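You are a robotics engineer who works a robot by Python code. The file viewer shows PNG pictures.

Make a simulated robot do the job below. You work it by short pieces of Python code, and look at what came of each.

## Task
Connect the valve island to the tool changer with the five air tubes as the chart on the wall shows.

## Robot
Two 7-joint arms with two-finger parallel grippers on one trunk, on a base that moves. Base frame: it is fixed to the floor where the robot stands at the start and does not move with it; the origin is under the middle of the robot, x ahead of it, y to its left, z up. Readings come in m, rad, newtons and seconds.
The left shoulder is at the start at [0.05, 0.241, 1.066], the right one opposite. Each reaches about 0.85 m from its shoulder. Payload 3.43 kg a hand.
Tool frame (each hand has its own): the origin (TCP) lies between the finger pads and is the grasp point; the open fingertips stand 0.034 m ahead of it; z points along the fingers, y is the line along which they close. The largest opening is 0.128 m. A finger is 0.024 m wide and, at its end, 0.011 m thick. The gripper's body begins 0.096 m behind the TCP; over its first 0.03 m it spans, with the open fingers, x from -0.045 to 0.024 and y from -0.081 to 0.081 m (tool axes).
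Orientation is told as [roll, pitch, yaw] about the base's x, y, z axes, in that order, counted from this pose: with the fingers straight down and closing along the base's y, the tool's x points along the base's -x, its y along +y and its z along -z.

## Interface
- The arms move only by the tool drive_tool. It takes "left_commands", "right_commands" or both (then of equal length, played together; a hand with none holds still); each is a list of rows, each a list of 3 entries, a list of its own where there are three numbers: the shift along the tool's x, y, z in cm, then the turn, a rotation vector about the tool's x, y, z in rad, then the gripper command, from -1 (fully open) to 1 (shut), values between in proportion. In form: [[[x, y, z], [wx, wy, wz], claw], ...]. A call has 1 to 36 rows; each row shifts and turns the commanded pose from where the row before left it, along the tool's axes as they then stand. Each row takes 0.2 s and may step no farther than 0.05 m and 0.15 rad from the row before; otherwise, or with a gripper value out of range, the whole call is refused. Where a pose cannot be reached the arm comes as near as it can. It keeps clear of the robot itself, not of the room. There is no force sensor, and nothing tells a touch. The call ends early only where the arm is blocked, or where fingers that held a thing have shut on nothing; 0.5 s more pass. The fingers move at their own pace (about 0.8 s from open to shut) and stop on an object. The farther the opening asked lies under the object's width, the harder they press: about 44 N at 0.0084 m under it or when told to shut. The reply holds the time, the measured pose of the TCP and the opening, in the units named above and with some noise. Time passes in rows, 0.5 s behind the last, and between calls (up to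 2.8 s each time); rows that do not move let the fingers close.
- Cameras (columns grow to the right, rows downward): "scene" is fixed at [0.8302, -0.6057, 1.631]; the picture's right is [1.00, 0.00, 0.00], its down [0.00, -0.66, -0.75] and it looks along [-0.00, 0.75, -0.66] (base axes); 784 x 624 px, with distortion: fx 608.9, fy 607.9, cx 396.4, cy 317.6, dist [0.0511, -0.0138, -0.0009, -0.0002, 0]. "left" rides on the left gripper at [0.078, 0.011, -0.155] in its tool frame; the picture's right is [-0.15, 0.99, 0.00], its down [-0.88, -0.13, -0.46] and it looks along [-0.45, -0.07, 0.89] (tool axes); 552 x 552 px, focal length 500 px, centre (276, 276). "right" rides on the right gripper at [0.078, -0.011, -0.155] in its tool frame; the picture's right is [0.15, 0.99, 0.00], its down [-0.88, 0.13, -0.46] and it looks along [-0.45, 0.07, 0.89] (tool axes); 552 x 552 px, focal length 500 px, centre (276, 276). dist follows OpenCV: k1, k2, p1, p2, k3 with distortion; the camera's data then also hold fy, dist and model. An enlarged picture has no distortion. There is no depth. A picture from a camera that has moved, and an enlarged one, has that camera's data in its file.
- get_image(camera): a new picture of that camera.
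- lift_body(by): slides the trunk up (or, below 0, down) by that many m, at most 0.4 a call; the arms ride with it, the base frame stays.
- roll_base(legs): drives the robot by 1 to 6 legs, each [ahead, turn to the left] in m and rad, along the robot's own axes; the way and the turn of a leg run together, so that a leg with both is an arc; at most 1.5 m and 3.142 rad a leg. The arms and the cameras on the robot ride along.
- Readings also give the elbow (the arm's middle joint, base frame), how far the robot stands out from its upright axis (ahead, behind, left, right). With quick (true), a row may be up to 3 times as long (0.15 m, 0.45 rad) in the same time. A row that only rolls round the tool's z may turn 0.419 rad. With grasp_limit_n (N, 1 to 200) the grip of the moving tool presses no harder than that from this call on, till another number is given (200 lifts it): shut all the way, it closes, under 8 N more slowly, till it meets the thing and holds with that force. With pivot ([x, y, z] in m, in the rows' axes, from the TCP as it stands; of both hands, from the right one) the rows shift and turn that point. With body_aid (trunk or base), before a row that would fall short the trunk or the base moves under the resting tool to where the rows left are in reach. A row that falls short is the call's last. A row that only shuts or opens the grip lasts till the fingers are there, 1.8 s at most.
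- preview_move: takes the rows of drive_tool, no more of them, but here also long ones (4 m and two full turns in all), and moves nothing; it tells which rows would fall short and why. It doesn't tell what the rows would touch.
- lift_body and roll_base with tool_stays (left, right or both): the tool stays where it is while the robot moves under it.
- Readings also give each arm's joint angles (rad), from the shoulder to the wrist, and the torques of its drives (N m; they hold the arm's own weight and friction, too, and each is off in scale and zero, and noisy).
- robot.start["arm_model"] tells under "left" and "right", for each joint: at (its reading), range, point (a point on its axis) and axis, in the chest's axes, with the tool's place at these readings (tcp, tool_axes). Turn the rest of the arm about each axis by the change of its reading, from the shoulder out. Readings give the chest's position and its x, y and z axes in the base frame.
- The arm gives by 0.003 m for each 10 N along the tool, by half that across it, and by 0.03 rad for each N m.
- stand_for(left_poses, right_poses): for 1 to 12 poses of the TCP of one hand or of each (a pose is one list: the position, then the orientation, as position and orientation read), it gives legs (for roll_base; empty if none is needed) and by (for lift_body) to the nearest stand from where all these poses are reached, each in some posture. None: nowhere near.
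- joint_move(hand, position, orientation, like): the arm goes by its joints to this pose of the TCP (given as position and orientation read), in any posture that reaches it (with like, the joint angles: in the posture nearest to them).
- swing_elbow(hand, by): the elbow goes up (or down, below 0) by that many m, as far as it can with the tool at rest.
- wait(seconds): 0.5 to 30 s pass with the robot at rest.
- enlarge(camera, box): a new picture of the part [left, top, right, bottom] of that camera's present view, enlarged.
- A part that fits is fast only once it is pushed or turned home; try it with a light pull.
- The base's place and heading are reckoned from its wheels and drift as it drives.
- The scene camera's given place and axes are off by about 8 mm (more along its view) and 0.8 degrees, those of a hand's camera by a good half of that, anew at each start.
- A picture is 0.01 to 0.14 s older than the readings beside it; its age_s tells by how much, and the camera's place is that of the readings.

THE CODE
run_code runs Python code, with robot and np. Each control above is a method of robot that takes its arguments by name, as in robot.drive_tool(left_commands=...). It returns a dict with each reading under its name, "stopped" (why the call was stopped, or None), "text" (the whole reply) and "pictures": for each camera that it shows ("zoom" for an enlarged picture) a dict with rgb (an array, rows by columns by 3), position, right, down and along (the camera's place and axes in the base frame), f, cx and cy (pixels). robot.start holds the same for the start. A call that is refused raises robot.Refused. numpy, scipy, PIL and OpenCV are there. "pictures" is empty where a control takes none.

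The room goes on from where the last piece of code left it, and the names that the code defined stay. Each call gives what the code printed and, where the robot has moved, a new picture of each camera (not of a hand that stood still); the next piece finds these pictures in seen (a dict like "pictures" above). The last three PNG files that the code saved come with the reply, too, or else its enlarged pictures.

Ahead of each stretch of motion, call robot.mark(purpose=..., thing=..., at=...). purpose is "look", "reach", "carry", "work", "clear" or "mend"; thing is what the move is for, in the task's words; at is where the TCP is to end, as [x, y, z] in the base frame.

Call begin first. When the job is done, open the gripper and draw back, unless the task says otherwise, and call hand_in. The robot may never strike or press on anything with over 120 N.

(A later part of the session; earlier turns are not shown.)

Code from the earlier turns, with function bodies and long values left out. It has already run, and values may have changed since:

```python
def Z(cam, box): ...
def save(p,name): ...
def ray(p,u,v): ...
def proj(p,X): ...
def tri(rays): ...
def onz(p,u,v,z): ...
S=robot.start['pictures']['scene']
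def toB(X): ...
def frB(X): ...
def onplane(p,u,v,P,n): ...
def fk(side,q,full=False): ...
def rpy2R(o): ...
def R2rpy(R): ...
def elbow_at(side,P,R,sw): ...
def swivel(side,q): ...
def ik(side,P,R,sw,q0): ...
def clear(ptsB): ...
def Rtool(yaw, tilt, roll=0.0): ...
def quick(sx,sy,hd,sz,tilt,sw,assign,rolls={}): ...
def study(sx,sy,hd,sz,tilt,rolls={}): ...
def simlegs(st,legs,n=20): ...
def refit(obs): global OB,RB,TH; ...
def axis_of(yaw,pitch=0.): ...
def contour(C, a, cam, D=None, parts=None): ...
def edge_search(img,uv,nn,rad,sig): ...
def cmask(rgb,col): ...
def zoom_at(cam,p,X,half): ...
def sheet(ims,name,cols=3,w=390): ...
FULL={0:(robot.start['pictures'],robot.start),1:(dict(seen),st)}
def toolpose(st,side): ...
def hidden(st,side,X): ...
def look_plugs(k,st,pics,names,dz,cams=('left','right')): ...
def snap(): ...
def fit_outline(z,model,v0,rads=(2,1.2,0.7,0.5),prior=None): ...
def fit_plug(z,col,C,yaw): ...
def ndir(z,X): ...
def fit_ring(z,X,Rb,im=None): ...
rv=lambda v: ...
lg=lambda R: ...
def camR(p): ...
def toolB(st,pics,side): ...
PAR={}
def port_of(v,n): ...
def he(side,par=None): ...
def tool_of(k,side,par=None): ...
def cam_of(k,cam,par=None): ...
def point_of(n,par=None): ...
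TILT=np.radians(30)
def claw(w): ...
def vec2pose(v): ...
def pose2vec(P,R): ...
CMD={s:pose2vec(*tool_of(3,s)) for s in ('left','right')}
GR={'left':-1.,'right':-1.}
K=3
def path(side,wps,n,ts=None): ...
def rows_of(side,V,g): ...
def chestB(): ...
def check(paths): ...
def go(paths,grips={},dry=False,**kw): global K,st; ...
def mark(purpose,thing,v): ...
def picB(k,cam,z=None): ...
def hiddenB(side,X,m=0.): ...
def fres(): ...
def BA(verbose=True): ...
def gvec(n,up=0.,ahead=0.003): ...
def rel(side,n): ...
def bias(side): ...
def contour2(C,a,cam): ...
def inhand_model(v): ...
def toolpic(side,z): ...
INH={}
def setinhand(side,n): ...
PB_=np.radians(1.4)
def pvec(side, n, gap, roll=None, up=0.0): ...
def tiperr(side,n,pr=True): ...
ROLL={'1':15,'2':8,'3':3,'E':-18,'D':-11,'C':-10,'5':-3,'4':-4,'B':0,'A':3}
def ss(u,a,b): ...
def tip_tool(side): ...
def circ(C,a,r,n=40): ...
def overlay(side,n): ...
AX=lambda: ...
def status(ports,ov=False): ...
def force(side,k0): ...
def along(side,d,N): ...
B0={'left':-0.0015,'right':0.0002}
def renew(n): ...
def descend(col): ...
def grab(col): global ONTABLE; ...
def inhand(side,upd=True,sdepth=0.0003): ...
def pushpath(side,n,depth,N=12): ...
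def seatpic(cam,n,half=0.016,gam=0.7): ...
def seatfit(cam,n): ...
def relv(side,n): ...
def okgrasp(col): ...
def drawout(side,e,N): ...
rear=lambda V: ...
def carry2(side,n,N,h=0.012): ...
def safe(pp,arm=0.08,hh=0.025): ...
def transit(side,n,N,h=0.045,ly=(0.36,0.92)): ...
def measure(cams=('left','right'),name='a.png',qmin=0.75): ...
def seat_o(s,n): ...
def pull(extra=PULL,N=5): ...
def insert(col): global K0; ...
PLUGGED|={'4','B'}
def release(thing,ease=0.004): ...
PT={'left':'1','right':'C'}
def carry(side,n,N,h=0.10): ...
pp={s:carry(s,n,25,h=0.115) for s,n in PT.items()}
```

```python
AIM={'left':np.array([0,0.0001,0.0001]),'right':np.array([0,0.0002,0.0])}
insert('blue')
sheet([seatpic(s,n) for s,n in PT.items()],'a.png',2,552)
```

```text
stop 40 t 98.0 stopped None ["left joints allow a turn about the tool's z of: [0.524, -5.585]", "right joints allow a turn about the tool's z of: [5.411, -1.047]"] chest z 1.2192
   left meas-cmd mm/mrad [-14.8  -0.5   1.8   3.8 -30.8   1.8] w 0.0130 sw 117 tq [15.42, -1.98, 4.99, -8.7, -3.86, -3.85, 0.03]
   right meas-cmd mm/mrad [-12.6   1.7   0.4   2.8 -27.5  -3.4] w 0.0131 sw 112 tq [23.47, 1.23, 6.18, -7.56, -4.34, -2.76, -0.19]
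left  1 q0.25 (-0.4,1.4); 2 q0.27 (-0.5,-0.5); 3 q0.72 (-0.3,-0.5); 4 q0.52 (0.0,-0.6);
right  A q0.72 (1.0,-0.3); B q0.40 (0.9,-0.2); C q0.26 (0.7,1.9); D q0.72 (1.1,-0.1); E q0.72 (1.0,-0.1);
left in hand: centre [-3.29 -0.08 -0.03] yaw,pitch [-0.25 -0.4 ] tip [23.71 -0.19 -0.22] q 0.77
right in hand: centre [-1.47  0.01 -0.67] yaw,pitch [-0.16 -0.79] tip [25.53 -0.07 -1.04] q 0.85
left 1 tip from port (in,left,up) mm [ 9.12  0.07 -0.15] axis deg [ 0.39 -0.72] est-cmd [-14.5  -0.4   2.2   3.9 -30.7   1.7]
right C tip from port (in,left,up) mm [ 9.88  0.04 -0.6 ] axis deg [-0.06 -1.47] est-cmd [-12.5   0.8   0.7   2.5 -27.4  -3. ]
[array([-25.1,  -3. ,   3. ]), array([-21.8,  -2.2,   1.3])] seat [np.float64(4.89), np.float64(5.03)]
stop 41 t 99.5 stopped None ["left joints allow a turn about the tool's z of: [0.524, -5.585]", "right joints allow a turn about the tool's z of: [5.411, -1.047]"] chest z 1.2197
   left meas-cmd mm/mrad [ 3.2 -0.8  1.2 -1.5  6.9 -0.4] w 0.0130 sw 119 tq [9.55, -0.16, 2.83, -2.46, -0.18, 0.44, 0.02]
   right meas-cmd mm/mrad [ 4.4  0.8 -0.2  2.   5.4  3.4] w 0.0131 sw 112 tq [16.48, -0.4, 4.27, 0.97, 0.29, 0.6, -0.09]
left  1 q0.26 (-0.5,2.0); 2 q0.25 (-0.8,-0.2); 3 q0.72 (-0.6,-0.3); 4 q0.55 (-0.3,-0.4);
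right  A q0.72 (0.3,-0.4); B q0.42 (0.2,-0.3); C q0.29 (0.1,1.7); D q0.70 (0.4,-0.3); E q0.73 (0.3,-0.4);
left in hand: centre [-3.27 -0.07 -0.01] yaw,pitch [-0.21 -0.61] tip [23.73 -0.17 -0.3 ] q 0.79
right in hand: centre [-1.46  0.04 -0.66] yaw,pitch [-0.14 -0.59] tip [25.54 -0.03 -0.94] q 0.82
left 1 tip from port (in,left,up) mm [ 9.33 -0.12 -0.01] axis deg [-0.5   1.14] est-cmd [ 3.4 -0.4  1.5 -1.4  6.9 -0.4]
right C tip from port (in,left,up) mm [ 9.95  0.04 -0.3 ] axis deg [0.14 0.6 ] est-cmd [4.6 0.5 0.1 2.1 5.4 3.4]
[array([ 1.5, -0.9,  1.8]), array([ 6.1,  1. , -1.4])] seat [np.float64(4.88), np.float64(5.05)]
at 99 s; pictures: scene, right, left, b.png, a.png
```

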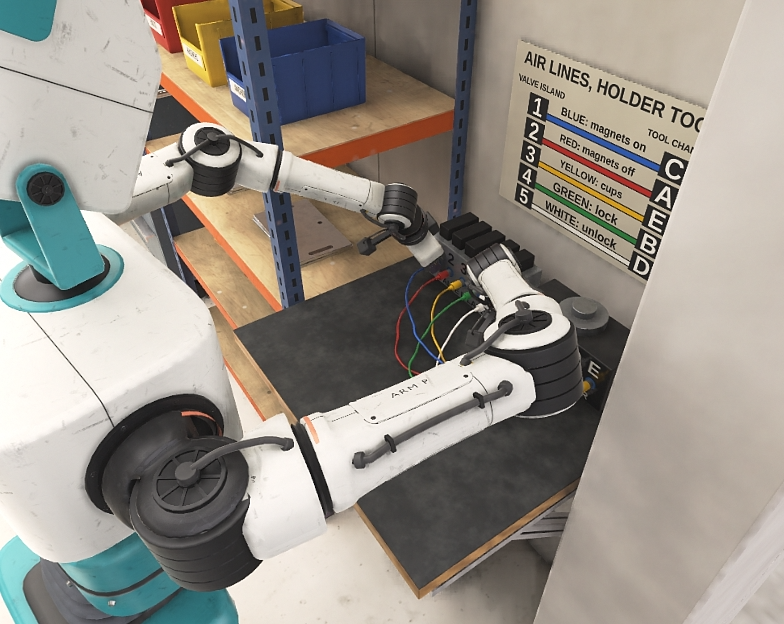

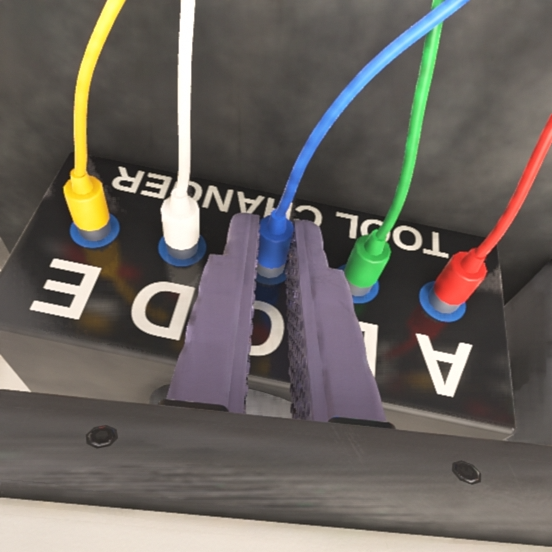

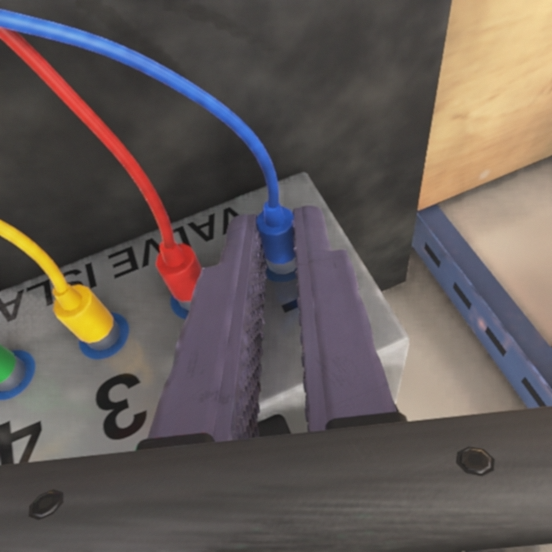

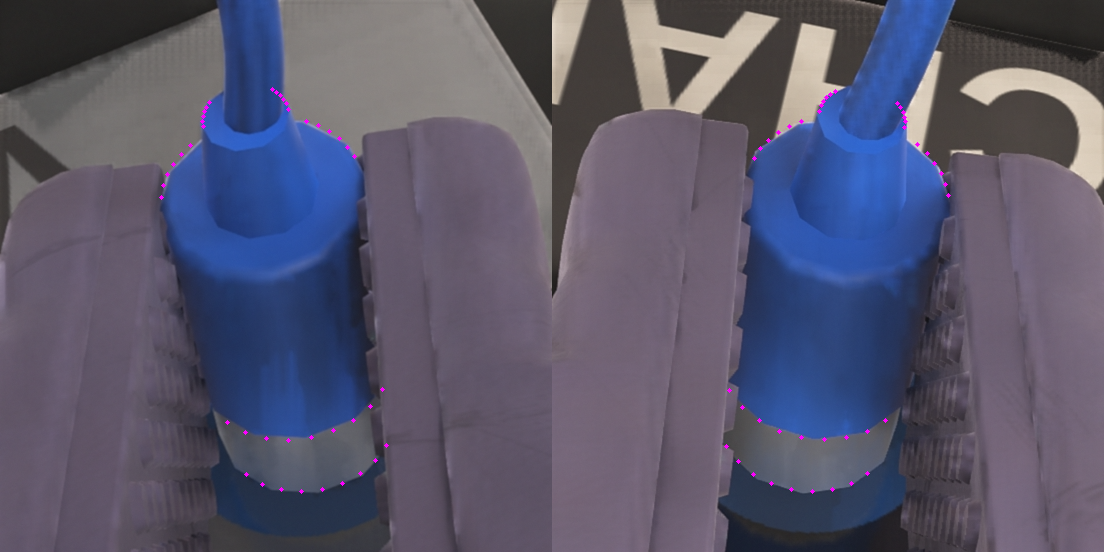

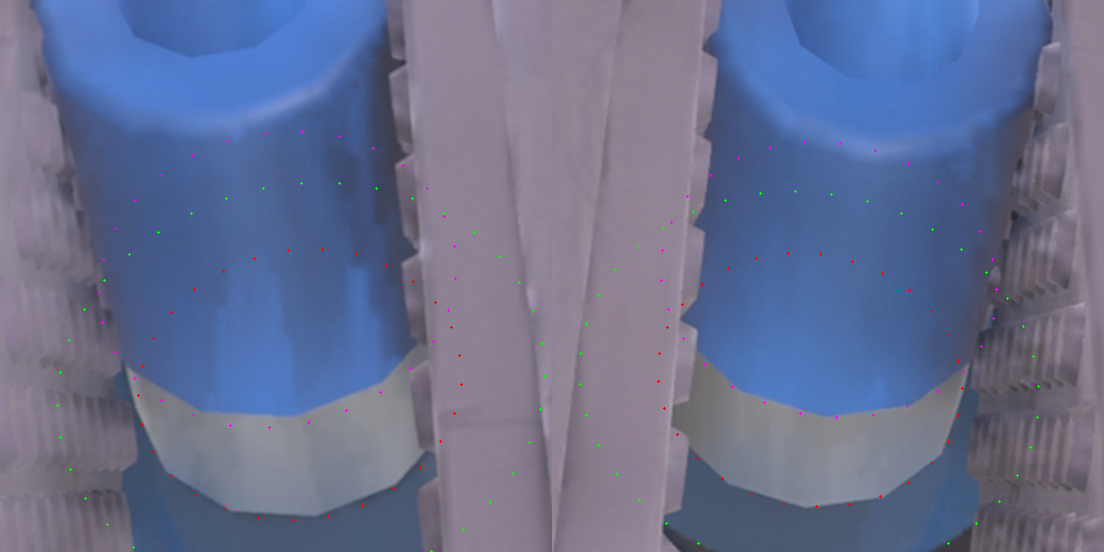

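```python
PLUGGED|={'1','C'}
release('blue air tube')
measure(name=None); BA(False)
sheet([seatfit(*a) for a in list(PT.items())+[('left','3'),('right','A')]],'a.png',4,300)
PT={'left':'2','right':'A'}; GAP={'2':0.0012,'A':0.0006}
def hop(side,n,N=13,h=0.03):
    a=CMD[side].copy(); e=np.r_[point_of(n)-(0.018+GAP[n]-0.0022)*AX()+[0,0,-0.001],PAR['ports'][3],TILT,np.radians(ROLL[n])]
    e[:3]-=[0.0002,0,0.0013] if side=='left' else [0.0016,0.0007,0.0006]
    u=np.arange(1,N+1)/N; V=a+np.outer(ss(u,0.22,0.72),e-a); up=h*(ss(u,0,0.33)-ss(u,0.62,1))
    V[:,2]+=up*np.cos(V[:,5]); V[:,1]-=up*np.sin(V[:,5]); V[:,0]-=0.25*up
    return V
pp={s:hop(s,n) for s,n in PT.items()}
assert safe(pp)
mark('mend','red air tube, standing 1 mm out of ports 2 and A',pp['left'][-1])
go(pp)
measure(name=None); BA(False)
for s,n in PT.items():
    P,R=tool_of(K,s); INH[s]=np.r_[(point_of(n)-(0.018+GAP[n]-0.0003)*AX()+[0,0,0.0003]-P)@R,0,-PB_]
sheet([inhand(s) for s in PT],'b.png',2,552)
for s,n in PT.items(): tiperr(s,n); print(seat_o(s,n)); seatfit(s,n)
```

```text
stop 42 t 100.5 stopped None ["left joints allow a turn about the tool's z of: [0.524, -5.585]", "right joints allow a turn about the tool's z of: [5.411, -1.047]"] chest z 1.2198
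   left meas-cmd mm/mrad [0.5 0.7 0.8 1.1 3.2 0.3] w 0.0262 sw 118 tq [11.09, -1.75, 3.94, -2.76, -0.53, -0.1, 0.02]
   right meas-cmd mm/mrad [2.3 2.  0.5 4.8 1.2 3.7] w 0.0260 sw 112 tq [16.52, -0.61, 4.86, -0.97, -0.62, -0.17, -0.15]
left  1 q0.73 (-0.2,0.2); 3 q0.72 (-0.6,0.4);
right  A q0.72 (0.1,0.5); B q0.17 (0.1,0.5); C q0.73 (0.2,0.4); D q0.55 (0.5,0.5); E q0.73 (0.5,0.5);
left 1 gap 0.59 mm yaw -0.3 pitch -0.3 q 0.79
right C gap 0.30 mm yaw -0.1 pitch -1.6 q 0.84
left 3 gap 0.76 mm yaw -0.6 pitch 0.2 q 0.76
right A gap 0.88 mm yaw 0.8 pitch -0.3 q 0.85
left arm axis clearance 0.091 (row 8) hand 0.082 reach 0.570
right arm axis clearance 0.109 (row 0) hand 0.116 reach 0.536
hand-hand 0.039
max step [(np.float64(1.03), np.float64(0.039)), (np.float64(1.57), np.float64(0.039))]
every row is in reach

stop 43 t 103.5 stopped None ["left joints allow a turn about the tool's z of: [0.524, -5.585]", "right joints allow a turn about the tool's z of: [5.411, -1.047]"] chest z 1.2198
   left meas-cmd mm/mrad [0.9 0.3 0.7 2.4 4.6 3.1] w 0.0262 sw 114 tq [10.85, -1.53, 4.55, -2.52, -0.42, -0.24, 0.05]
   right meas-cmd mm/mrad [ 1.4  0.5  1.9 -0.   2.7  0.2] w 0.0260 sw 108 tq [17.68, 0.2, 4.75, -0.61, -0.57, -0.21, -0.08]
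left  1 q0.48 (-0.2,-0.0); 2 q0.71 (-0.4,0.1); 3 q0.12 (-0.5,0.1); 4 q0.73 (-0.2,0.0); 5 q0.54 (-0.2,0.0);
right  4 q0.52 (1.6,0.4); 5 q0.72 (1.2,0.3); A q0.72 (1.0,0.2); B q0.39 (0.8,0.1); C q0.74 (0.8,0.1);
left in hand: centre [-2.77 -0.42  1.33] yaw,pitch [-0.04 -0.08] tip [24.23 -0.44  1.3 ] q 0.77
right in hand: centre [-2.41  1.12  0.02] yaw,pitch [ 0.02 -0.54] tip [24.59  1.13 -0.24] q 0.85
left 2 tip from port (in,left,up) mm [7.69 0.26 0.54] axis deg [-0.1   1.57] est-cmd [0.6 0.7 0.9 2.4 4.6 3.1]
4.4
left 2 gap 1.58 mm yaw -0.1 pitch 0.1 q 0.75
right A tip from port (in,left,up) mm [ 8.38 -0.51  0.33] axis deg [-0.05  1.02] est-cmd [ 1.7 -0.3  1.5  0.3  2.7 -0.3]
4.67
right A gap 0.94 mm yaw -0.1 pitch -0.3 q 0.81
at 104 s; pictures: scene, right, left, a.png, b.png
```

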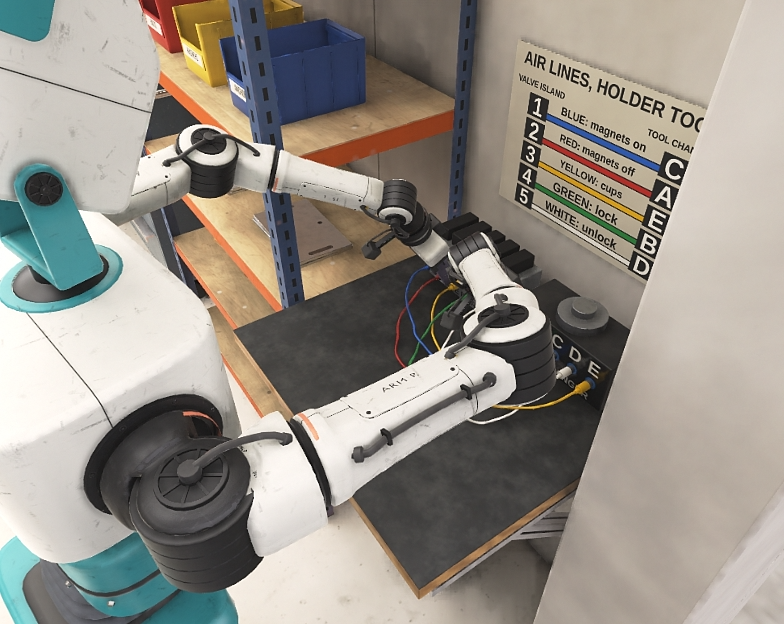

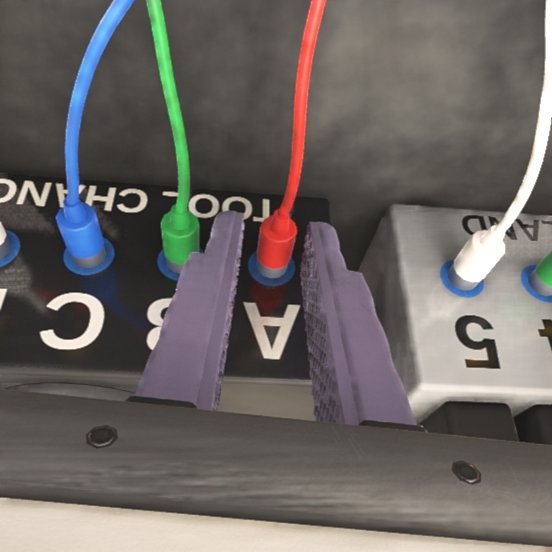

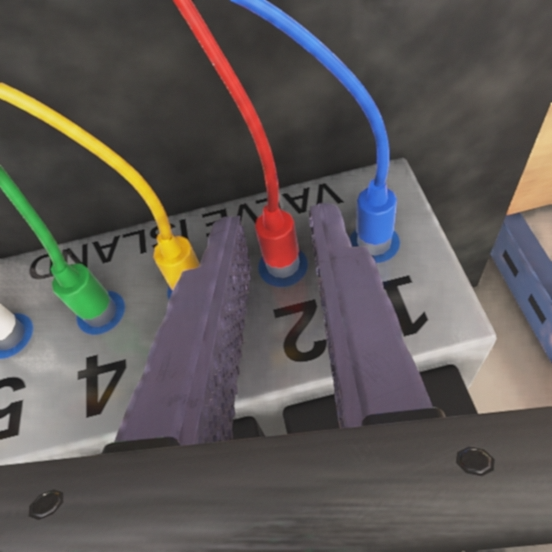

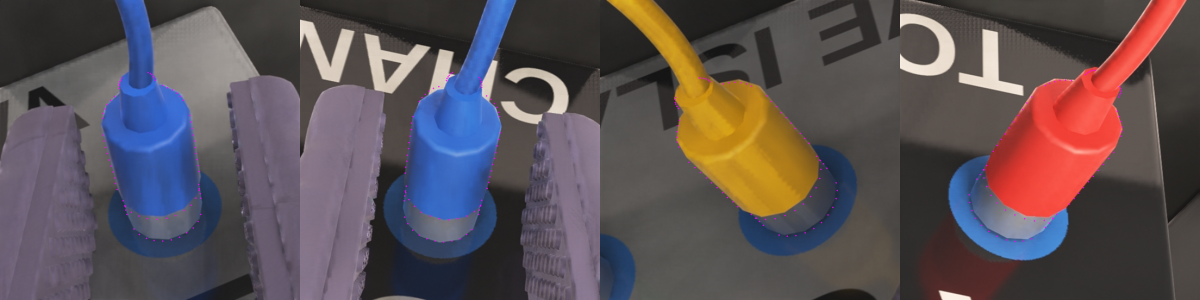

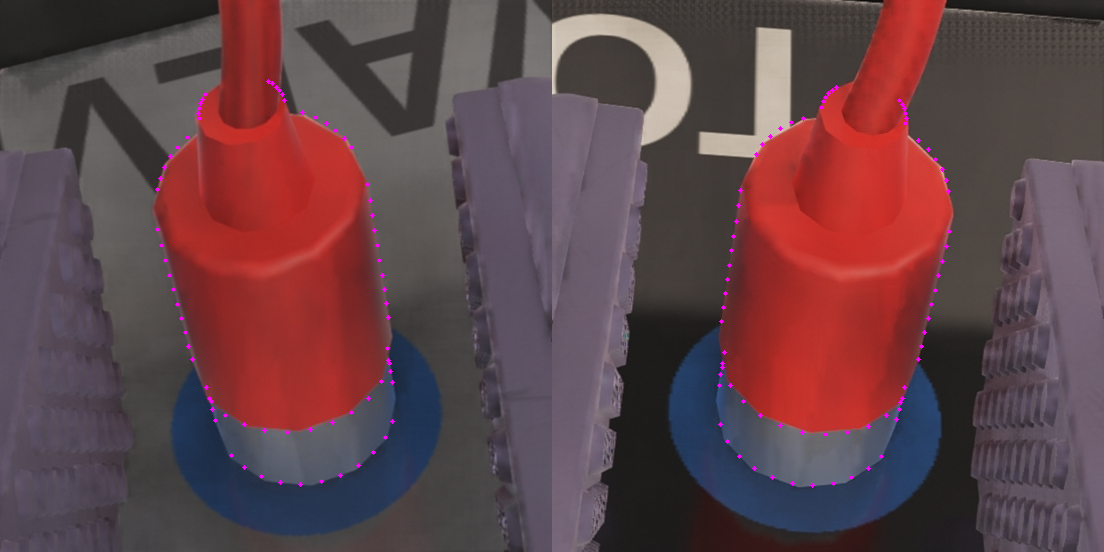

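```python
K0=K
for s in PT: B0[s]=bias(s)[0]
pp={}
for s in PT:
    c=CMD[s].copy(); c[:3]+=vec2pose(c)[1][:,1]*INH[s][1]; V=np.tile(c,(7,1)); V[2:,:3]+=np.outer(ss(np.arange(1,6)/5,-0.2,1)*0.015,AX()); pp[s]=V
mark('mend','press the red air tube home in ports 2 and A',pp['left'][-1])
go(pp,{s:[GR[s]]+[1]*6 for s in PT})
for s in PT: INH[s][1]=0;INH[s][3]=0
status(PT); print([force(s,K0) for s in PT],'seat',[seat_o(s,n) for s,n in PT.items()])
sheet([seatpic(s,n) for s,n in PT.items()],'a.png',2,552)
```

```text
stop 44 t 105.5 stopped None ["left joints allow a turn about the tool's z of: [0.349, -5.585]", "right joints allow a turn about the tool's z of: [5.411, -1.047]"] chest z 1.2182
   left meas-cmd mm/mrad [-13.6   1.2   2.7   3.9 -23.8   6.1] w 0.0130 sw 112 tq [15.03, -1.93, 6.11, -8.22, -2.99, -3.72, -0.05]
   right meas-cmd mm/mrad [-13.6  -0.1   2.2  -3.2 -23.5  -9.5] w 0.0130 sw 107 tq [23.7, 1.52, 6.42, -7.04, -3.97, -3.46, -0.17]
left  1 q0.73 (0.9,0.2); 2 q0.31 (0.7,2.8); 3 q0.31 (0.6,0.2); 4 q0.72 (1.0,0.2); 5 q0.54 (1.0,0.3);
right  4 q0.54 (0.4,-0.2); 5 q0.72 (0.1,-0.2); A q0.28 (0.1,2.1); B q0.72 (-0.1,-0.2); C q0.74 (-0.3,-0.2);
left in hand: centre [-3.   -0.01  1.03] yaw,pitch [-0.2  -1.03] tip [24.   -0.1   0.54] q 0.74
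right in hand: centre [-2.33 -0.05  0.11] yaw,pitch [-0.03 -0.61] tip [24.67 -0.07 -0.17] q 0.77
left 2 tip from port (in,left,up) mm [ 8.05 -0.16  0.57] axis deg [ 0.31 -1.  ] est-cmd [-13.8   0.4   2.4   3.6 -23.9   6.2]
right A tip from port (in,left,up) mm [8.49 0.2  0.42] axis deg [-0.16 -0.55] est-cmd [-13.2   0.    2.1  -3.2 -23.4  -9.4]
[array([-22.3,  -1.4,   3.1]), array([-22.9,  -5.7,   2.3])] seat [np.float64(4.96), np.float64(5.01)]
at 105 s; pictures: scene, right, left, b.png, a.png
```

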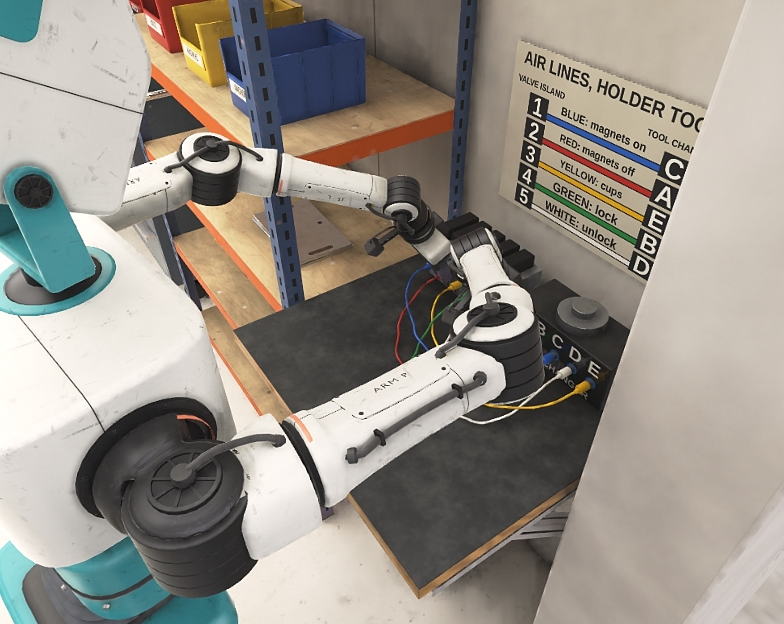

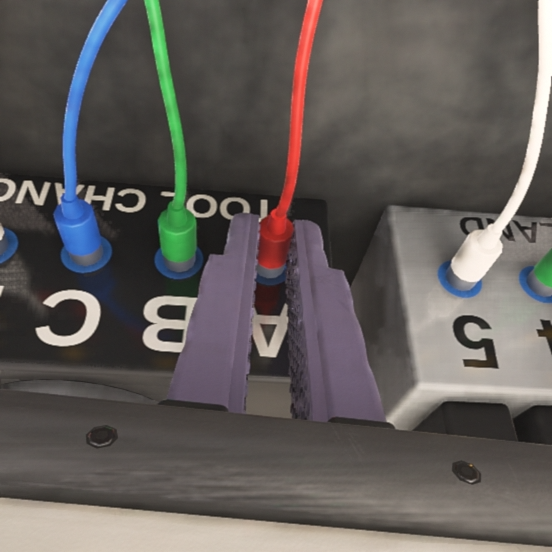

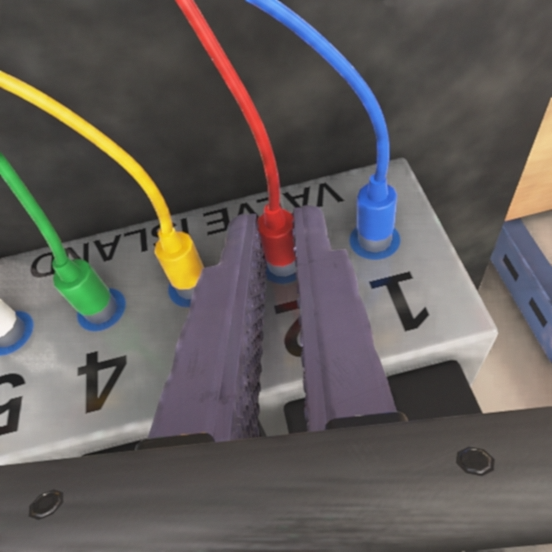

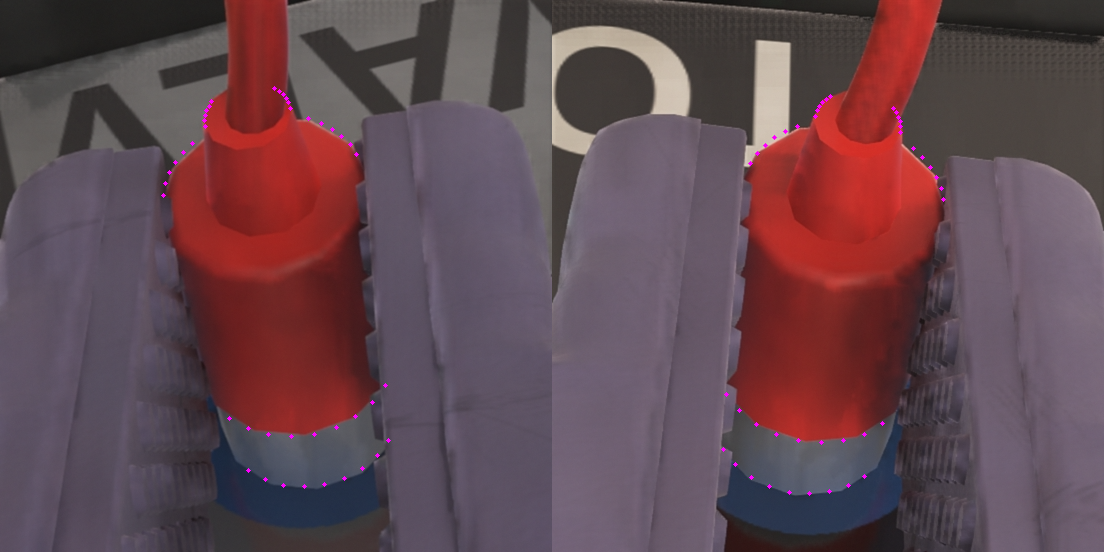

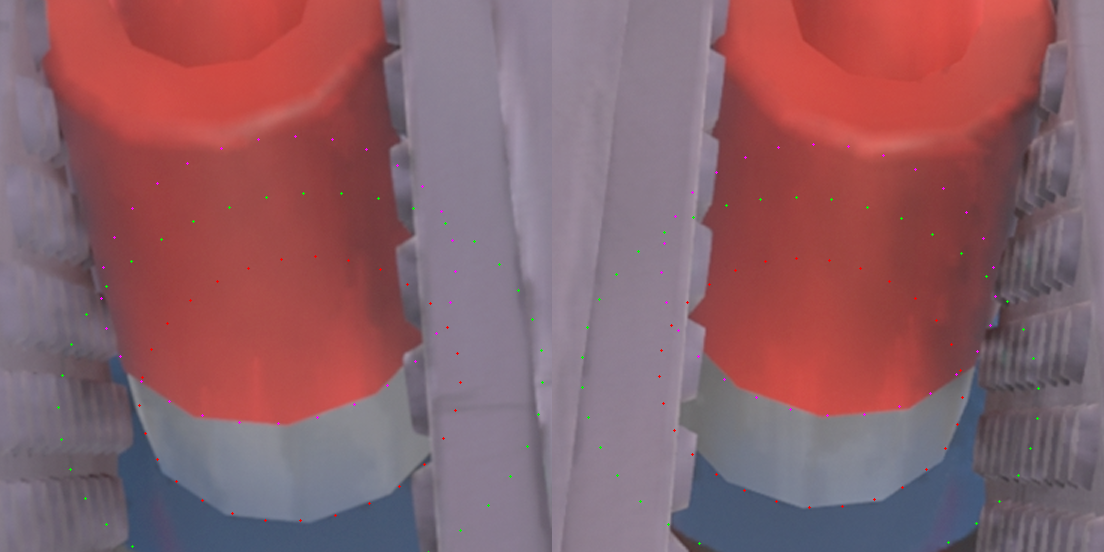

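```python
mark('work','light pull on the red air tube at ports 2 and A',along('left',-0.017,1)[-1]); pull(0.0028)
assert all(seat_o(s,n)>4.8 for s,n in PT.items())
release('red air tube')
measure(name=None); BA(False)
sheet([seatfit(*a) for a in list(PT.items())+[('left','4'),('right','C')]],'a.png',4,300)
def away(side,e,N=12):
    a=CMD[side].copy(); u=np.arange(1,N+1)/N; d=np.array(e)-a; V=a+np.outer(ss(u,0.12,1),d)
    V[:,2]=a[2]+0.04*ss(u,0,0.3)+(d[2]-0.04)*ss(u,0.15,1); return V
pp={'left':away('left',[0.20,-0.13,1.04,0.05,TILT,0]),'right':away('right',[0.18,-0.44,1.04,0.05,TILT,0])}
print(safe(pp))
```

```text
stop 45 t 106.7 stopped None ["left joints allow a turn about the tool's z of: [0.524, -5.585]", "right joints allow a turn about the tool's z of: [5.236, -1.047]"] chest z 1.2191
   left meas-cmd mm/mrad [ 3.4 -0.1  1.5  1.4 10.2  1.3] w 0.0130 sw 114 tq [10.28, -1.43, 4.12, -0.58, 0.33, 0.43, 0.02]
   right meas-cmd mm/mrad [ 4.1 -0.3  1.8 -0.5 10.2 -0.8] w 0.0130 sw 108 tq [15.71, -1.09, 4.04, 0.29, 0.14, -0.07, -0.16]
left  1 q0.73 (-0.7,-0.2); 2 q0.28 (-0.9,2.6); 3 q0.31 (-1.0,0.0); 4 q0.73 (-0.5,-0.2); 5 q0.54 (-0.5,-0.1);
right  4 q0.54 (0.4,0.1); 5 q0.72 (0.1,0.1); A q0.29 (-0.0,2.3); B q0.72 (-0.2,0.1); C q0.74 (-0.3,0.1);
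left in hand: centre [-2.97  0.05  1.07] yaw,pitch [-0.06 -1.27] tip [24.03  0.02  0.47] q 0.75
right in hand: centre [-2.32 -0.03  0.12] yaw,pitch [-0.01 -0.58] tip [24.67 -0.03 -0.15] q 0.79
left 2 tip from port (in,left,up) mm [ 7.97 -0.16  0.78] axis deg [-0.04  0.7 ] est-cmd [ 3.3  0.4  1.9  1.3 10.3  1.6]
right A tip from port (in,left,up) mm [8.31 0.14 0.64] axis deg [-0.13  1.4 ] est-cmd [ 4.3 -0.2  1.5 -0.5 10.2 -0.7]
[array([ 6.2,  0.8, -1.4]), array([ 2. , -0.6,  2.3])] seat [np.float64(4.87), np.float64(4.84)]
stop 46 t 107.8 stopped None ["left joints allow a turn about the tool's z of: [0.524, -5.585]", "right joints allow a turn about the tool's z of: [5.411, -1.047]"] chest z 1.2191
   left meas-cmd mm/mrad [ 0.7 -0.1  2.   1.1 -1.2  0.5] w 0.0261 sw 113 tq [10.48, -0.99, 4.29, -2.13, -0.44, -0.26, 0.04]
   right meas-cmd mm/mrad [ 1.4  0.9  0.4  2.3 -3.4 -0.6] w 0.0259 sw 108 tq [17.24, 0.0, 4.68, -0.25, -0.53, -0.26, -0.14]
left  1 q0.59 (0.2,-0.2); 2 q0.70 (0.1,-0.2); 3 q0.12 (0.1,-0.2); 4 q0.72 (0.6,-0.3); 5 q0.54 (0.7,-0.3);
right  4 q0.58 (-0.9,-0.6); 5 q0.72 (-1.1,-0.6); A q0.72 (-0.9,-0.5); B q0.45 (-1.1,-0.5); C q0.74 (-1.3,-0.5);
left 2 gap 0.44 mm yaw 0.1 pitch -0.5 q 0.79
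right A gap 0.55 mm yaw -0.7 pitch -0.5 q 0.81
left 4 gap 0.38 mm yaw -0.3 pitch -1.7 q 0.63
right C gap 0.33 mm yaw -1.1 pitch -1.6 q 0.74
left arm axis clearance 0.074 (row 4) hand 0.068 reach 0.567
right arm axis clearance 0.124 (row 3) hand 0.135 reach 0.536
hand-hand 0.039
max step [(np.float64(3.26), np.float64(0.021)), (np.float64(3.67), np.float64(0.013))]
every row is in reach

False
at 108 s; pictures: scene, right, left, b.png, a.png
```

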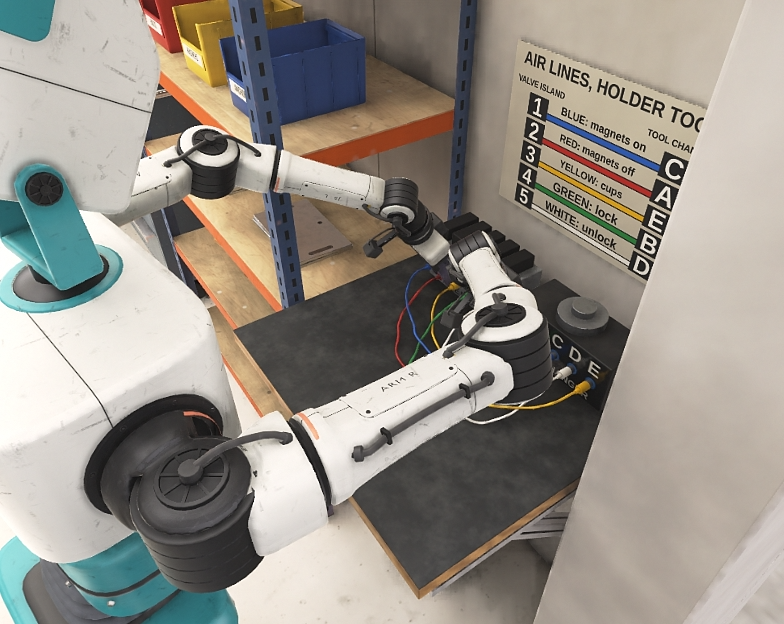

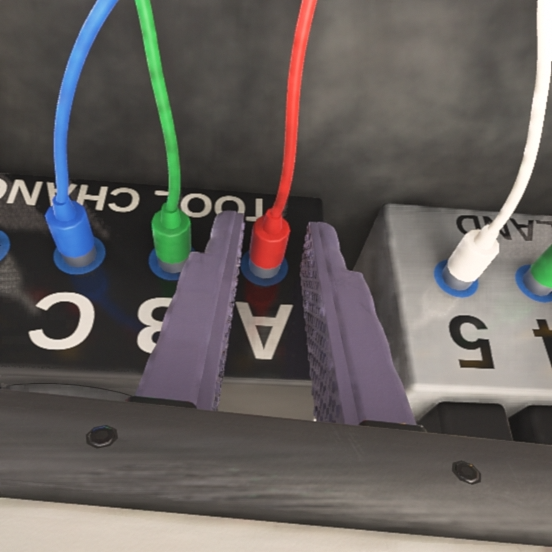

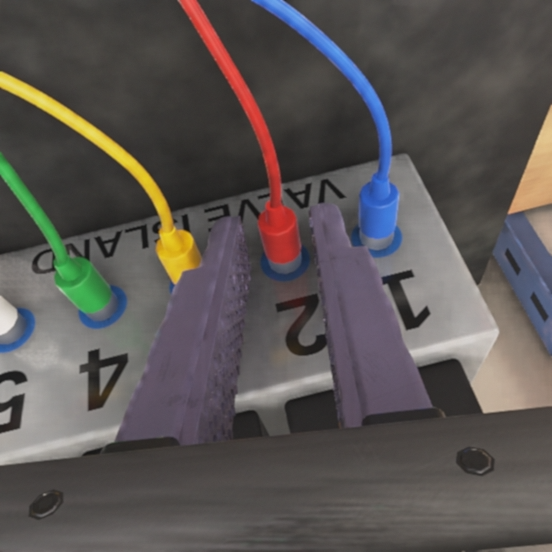

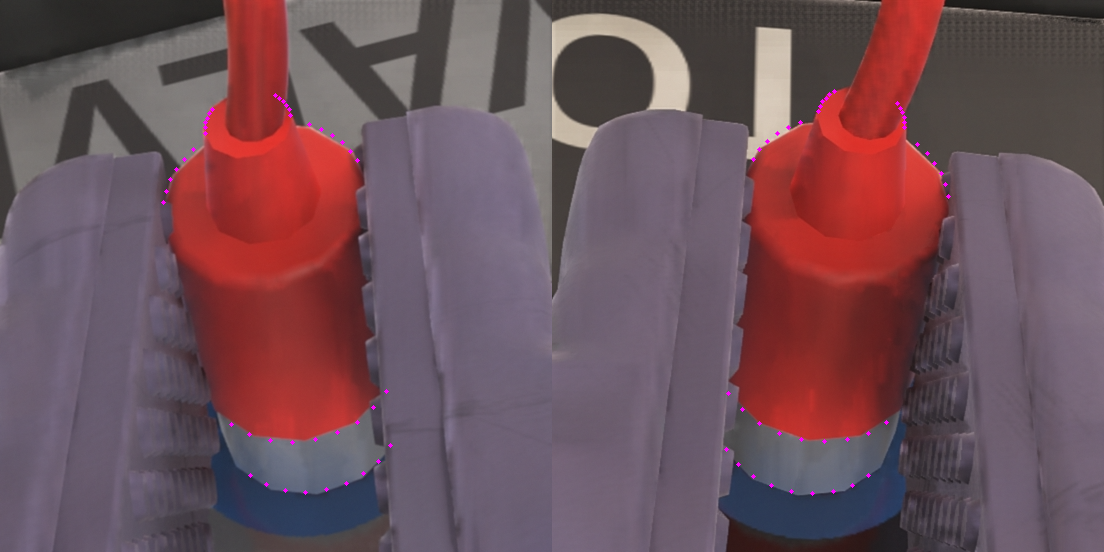

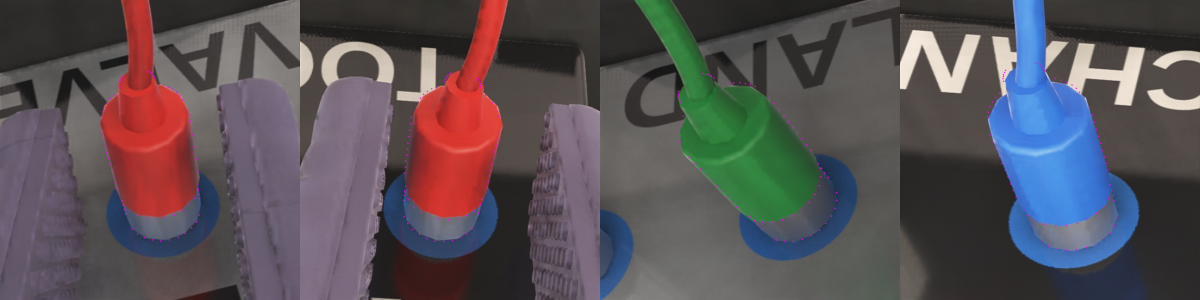

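```python
pp={'left':away('left',[0.19,-0.19,1.03,0.15,np.radians(25),np.radians(8)]),'right':away('right',[0.15,-0.47,1.03,0.05,np.radians(25),0])}
assert safe(pp)
mark('clear','air tubes',pp['left'][-1])
go(pp,{s:GR[s]+(-1-GR[s])*ss(np.arange(1,13)/12,0.4,0.95) for s in pp})
measure(name=None); BA(False)
ims=[seatfit('left',n) for n in '12345']+[seatfit('right',n) for n in 'ABCDE']
sheet([i for i in ims if i is not None],'a.png',5,240)
for n in '12345ABCDE': seatfit('scene',n)
save(Z('scene',[380,230,620,440]),'b.png')
a=S['rgb'].astype(int);b=FULL[K][0]['scene']['rgb'].astype(int)
save(np.clip(np.abs(a-b)*3,0,255).astype(np.uint8),'c.png')
```

```text
left arm axis clearance 0.086 (row 4) hand 0.096 reach 0.567
right arm axis clearance 0.123 (row 3) hand 0.122 reach 0.536
hand-hand 0.039
max step [(np.float64(3.35), np.float64(0.027)), (np.float64(4.1), np.float64(0.018))]
every row is in reach

stop 47 t 110.7 stopped None ["left joints allow a turn about the tool's z of: [1.222, -4.712]", "right joints allow a turn about the tool's z of: [4.538, -1.396]"] chest z 1.2204
   left meas-cmd mm/mrad [-0.8 -1.6  1.1  1.   2.3 -1.9] w 0.1267 sw 118 tq [7.13, -1.46, 5.73, -3.35, -0.33, 0.17, -0.1]
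   right meas-cmd mm/mrad [ 2.4  0.2 -0.3  4.6  3.   1.2] w 0.1268 sw 106 tq [10.68, -2.27, 4.79, -1.37, -0.5, 0.11, -0.13]
left  1 q0.75 (0.9,0.1); 2 q0.72 (0.7,0.2); 3 q0.72 (0.7,0.2); 4 q0.72 (0.8,0.2); 5 q0.72 (0.7,0.2);
right  5 q0.72 (-1.1,-0.3); A q0.73 (-0.7,-0.2); B q0.73 (-0.8,-0.2); C q0.74 (-0.7,-0.2); D q0.73 (-0.4,-0.1); E q0.71 (-0.6,-0.1);
left 1 gap 0.60 mm yaw 0.1 pitch -0.4 q 0.86
left 2 gap 0.37 mm yaw 0.4 pitch -0.3 q 0.87
left 3 gap 0.64 mm yaw 0.7 pitch 0.7 q 0.88
left 4 gap 0.26 mm yaw 0.6 pitch -1.5 q 0.84
left 5 gap 0.43 mm yaw -0.0 pitch -0.1 q 0.82
right A gap 0.56 mm yaw -0.2 pitch -0.2 q 0.87
right B gap 0.39 mm yaw -0.4 pitch -1.1 q 0.88
right C gap 0.23 mm yaw -0.1 pitch -1.0 q 0.89
right D gap 0.32 mm yaw -0.5 pitch -0.7 q 0.81
right E gap 0.26 mm yaw -0.1 pitch -1.1 q 0.89
scene 1 gap 0.45 mm yaw -0.3 pitch 1.7 q 0.30
scene 2 gap 1.63 mm yaw 7.9 pitch -8.4 q 0.23
scene 3 gap -1.42 mm yaw -1.4 pitch -1.6 q 0.15
scene 4 gap -1.00 mm yaw 0.0 pitch -0.0 q 0.00
scene 5 gap 0.00 mm yaw 0.0 pitch 0.0 q 0.00
scene A gap -2.55 mm yaw 3.7 pitch 1.1 q 0.19
scene B gap 0.00 mm yaw 0.0 pitch 0.0 q 0.00
scene C gap -2.67 mm yaw -5.8 pitch 2.3 q 0.08
scene D gap 0.27 mm yaw 5.3 pitch -4.1 q 0.14
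scene E gap 3.05 mm yaw 3.2 pitch -8.2 q 0.18
at 111 s; pictures: scene, right, left, a.png, b.png, c.png
```

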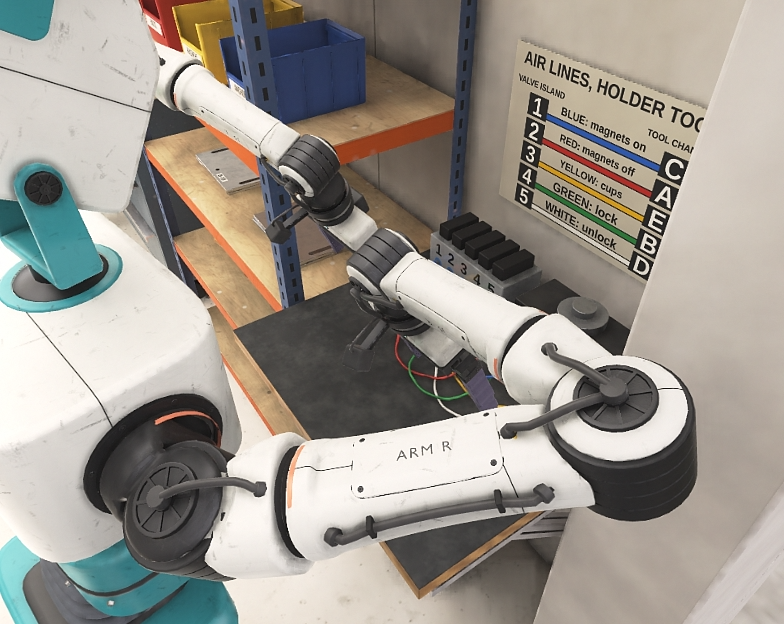

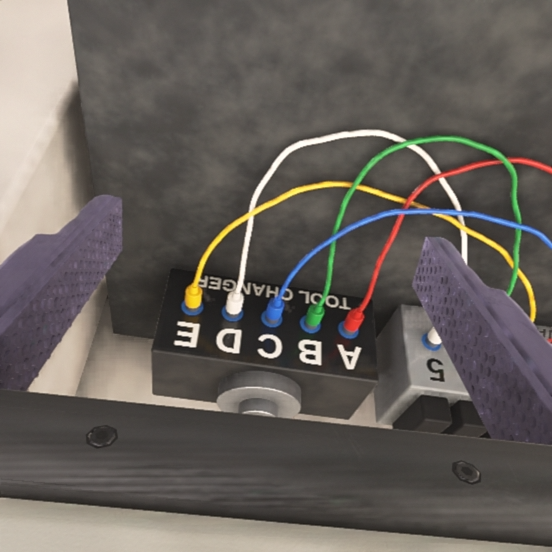

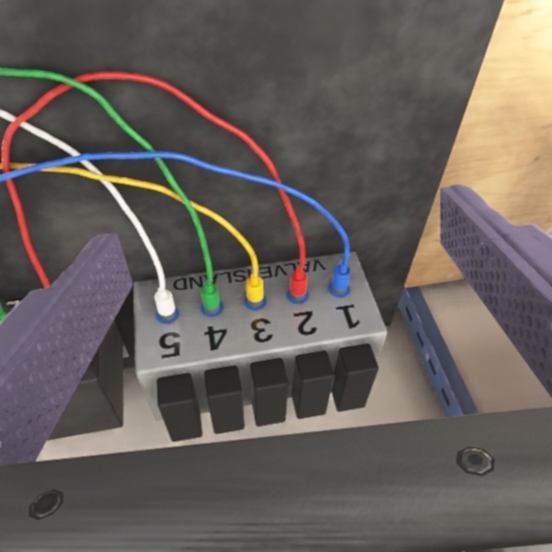

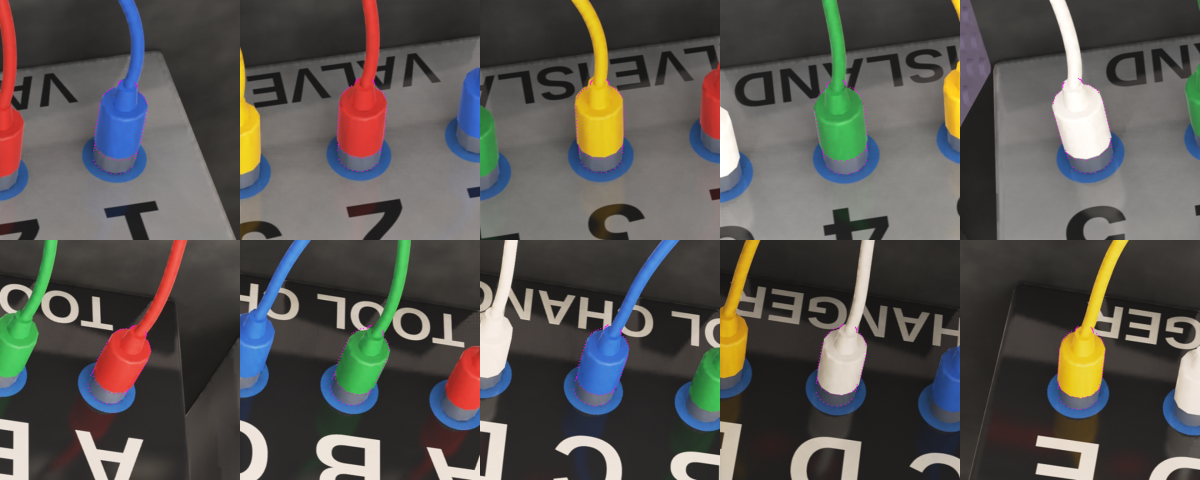

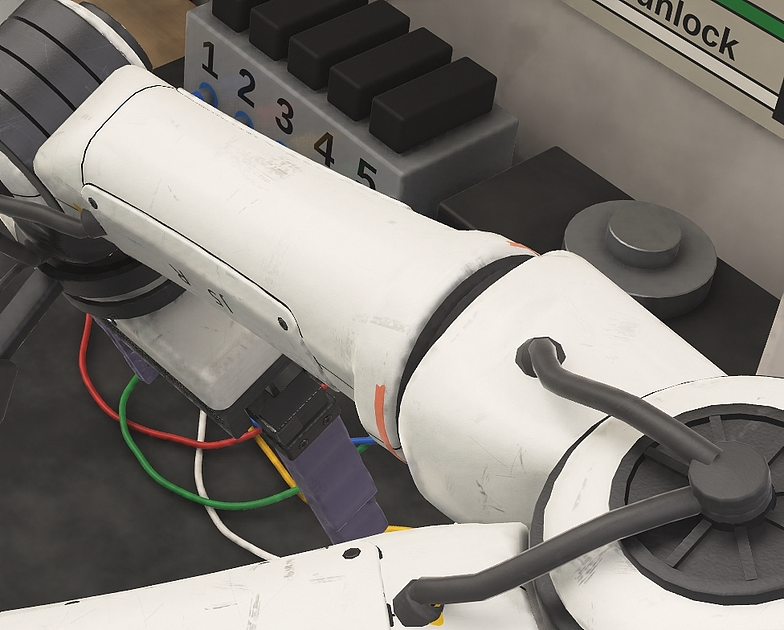

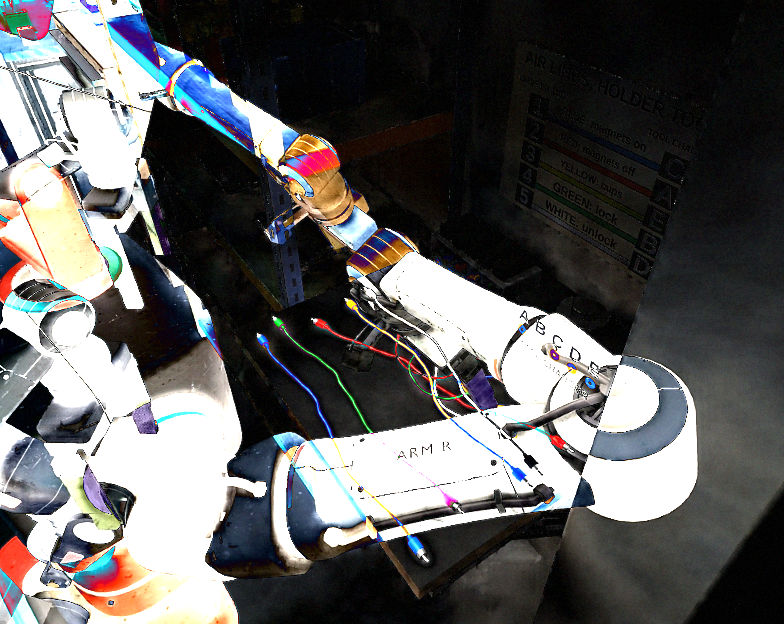

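Request:
hand_in()

```text
Handed in.
```

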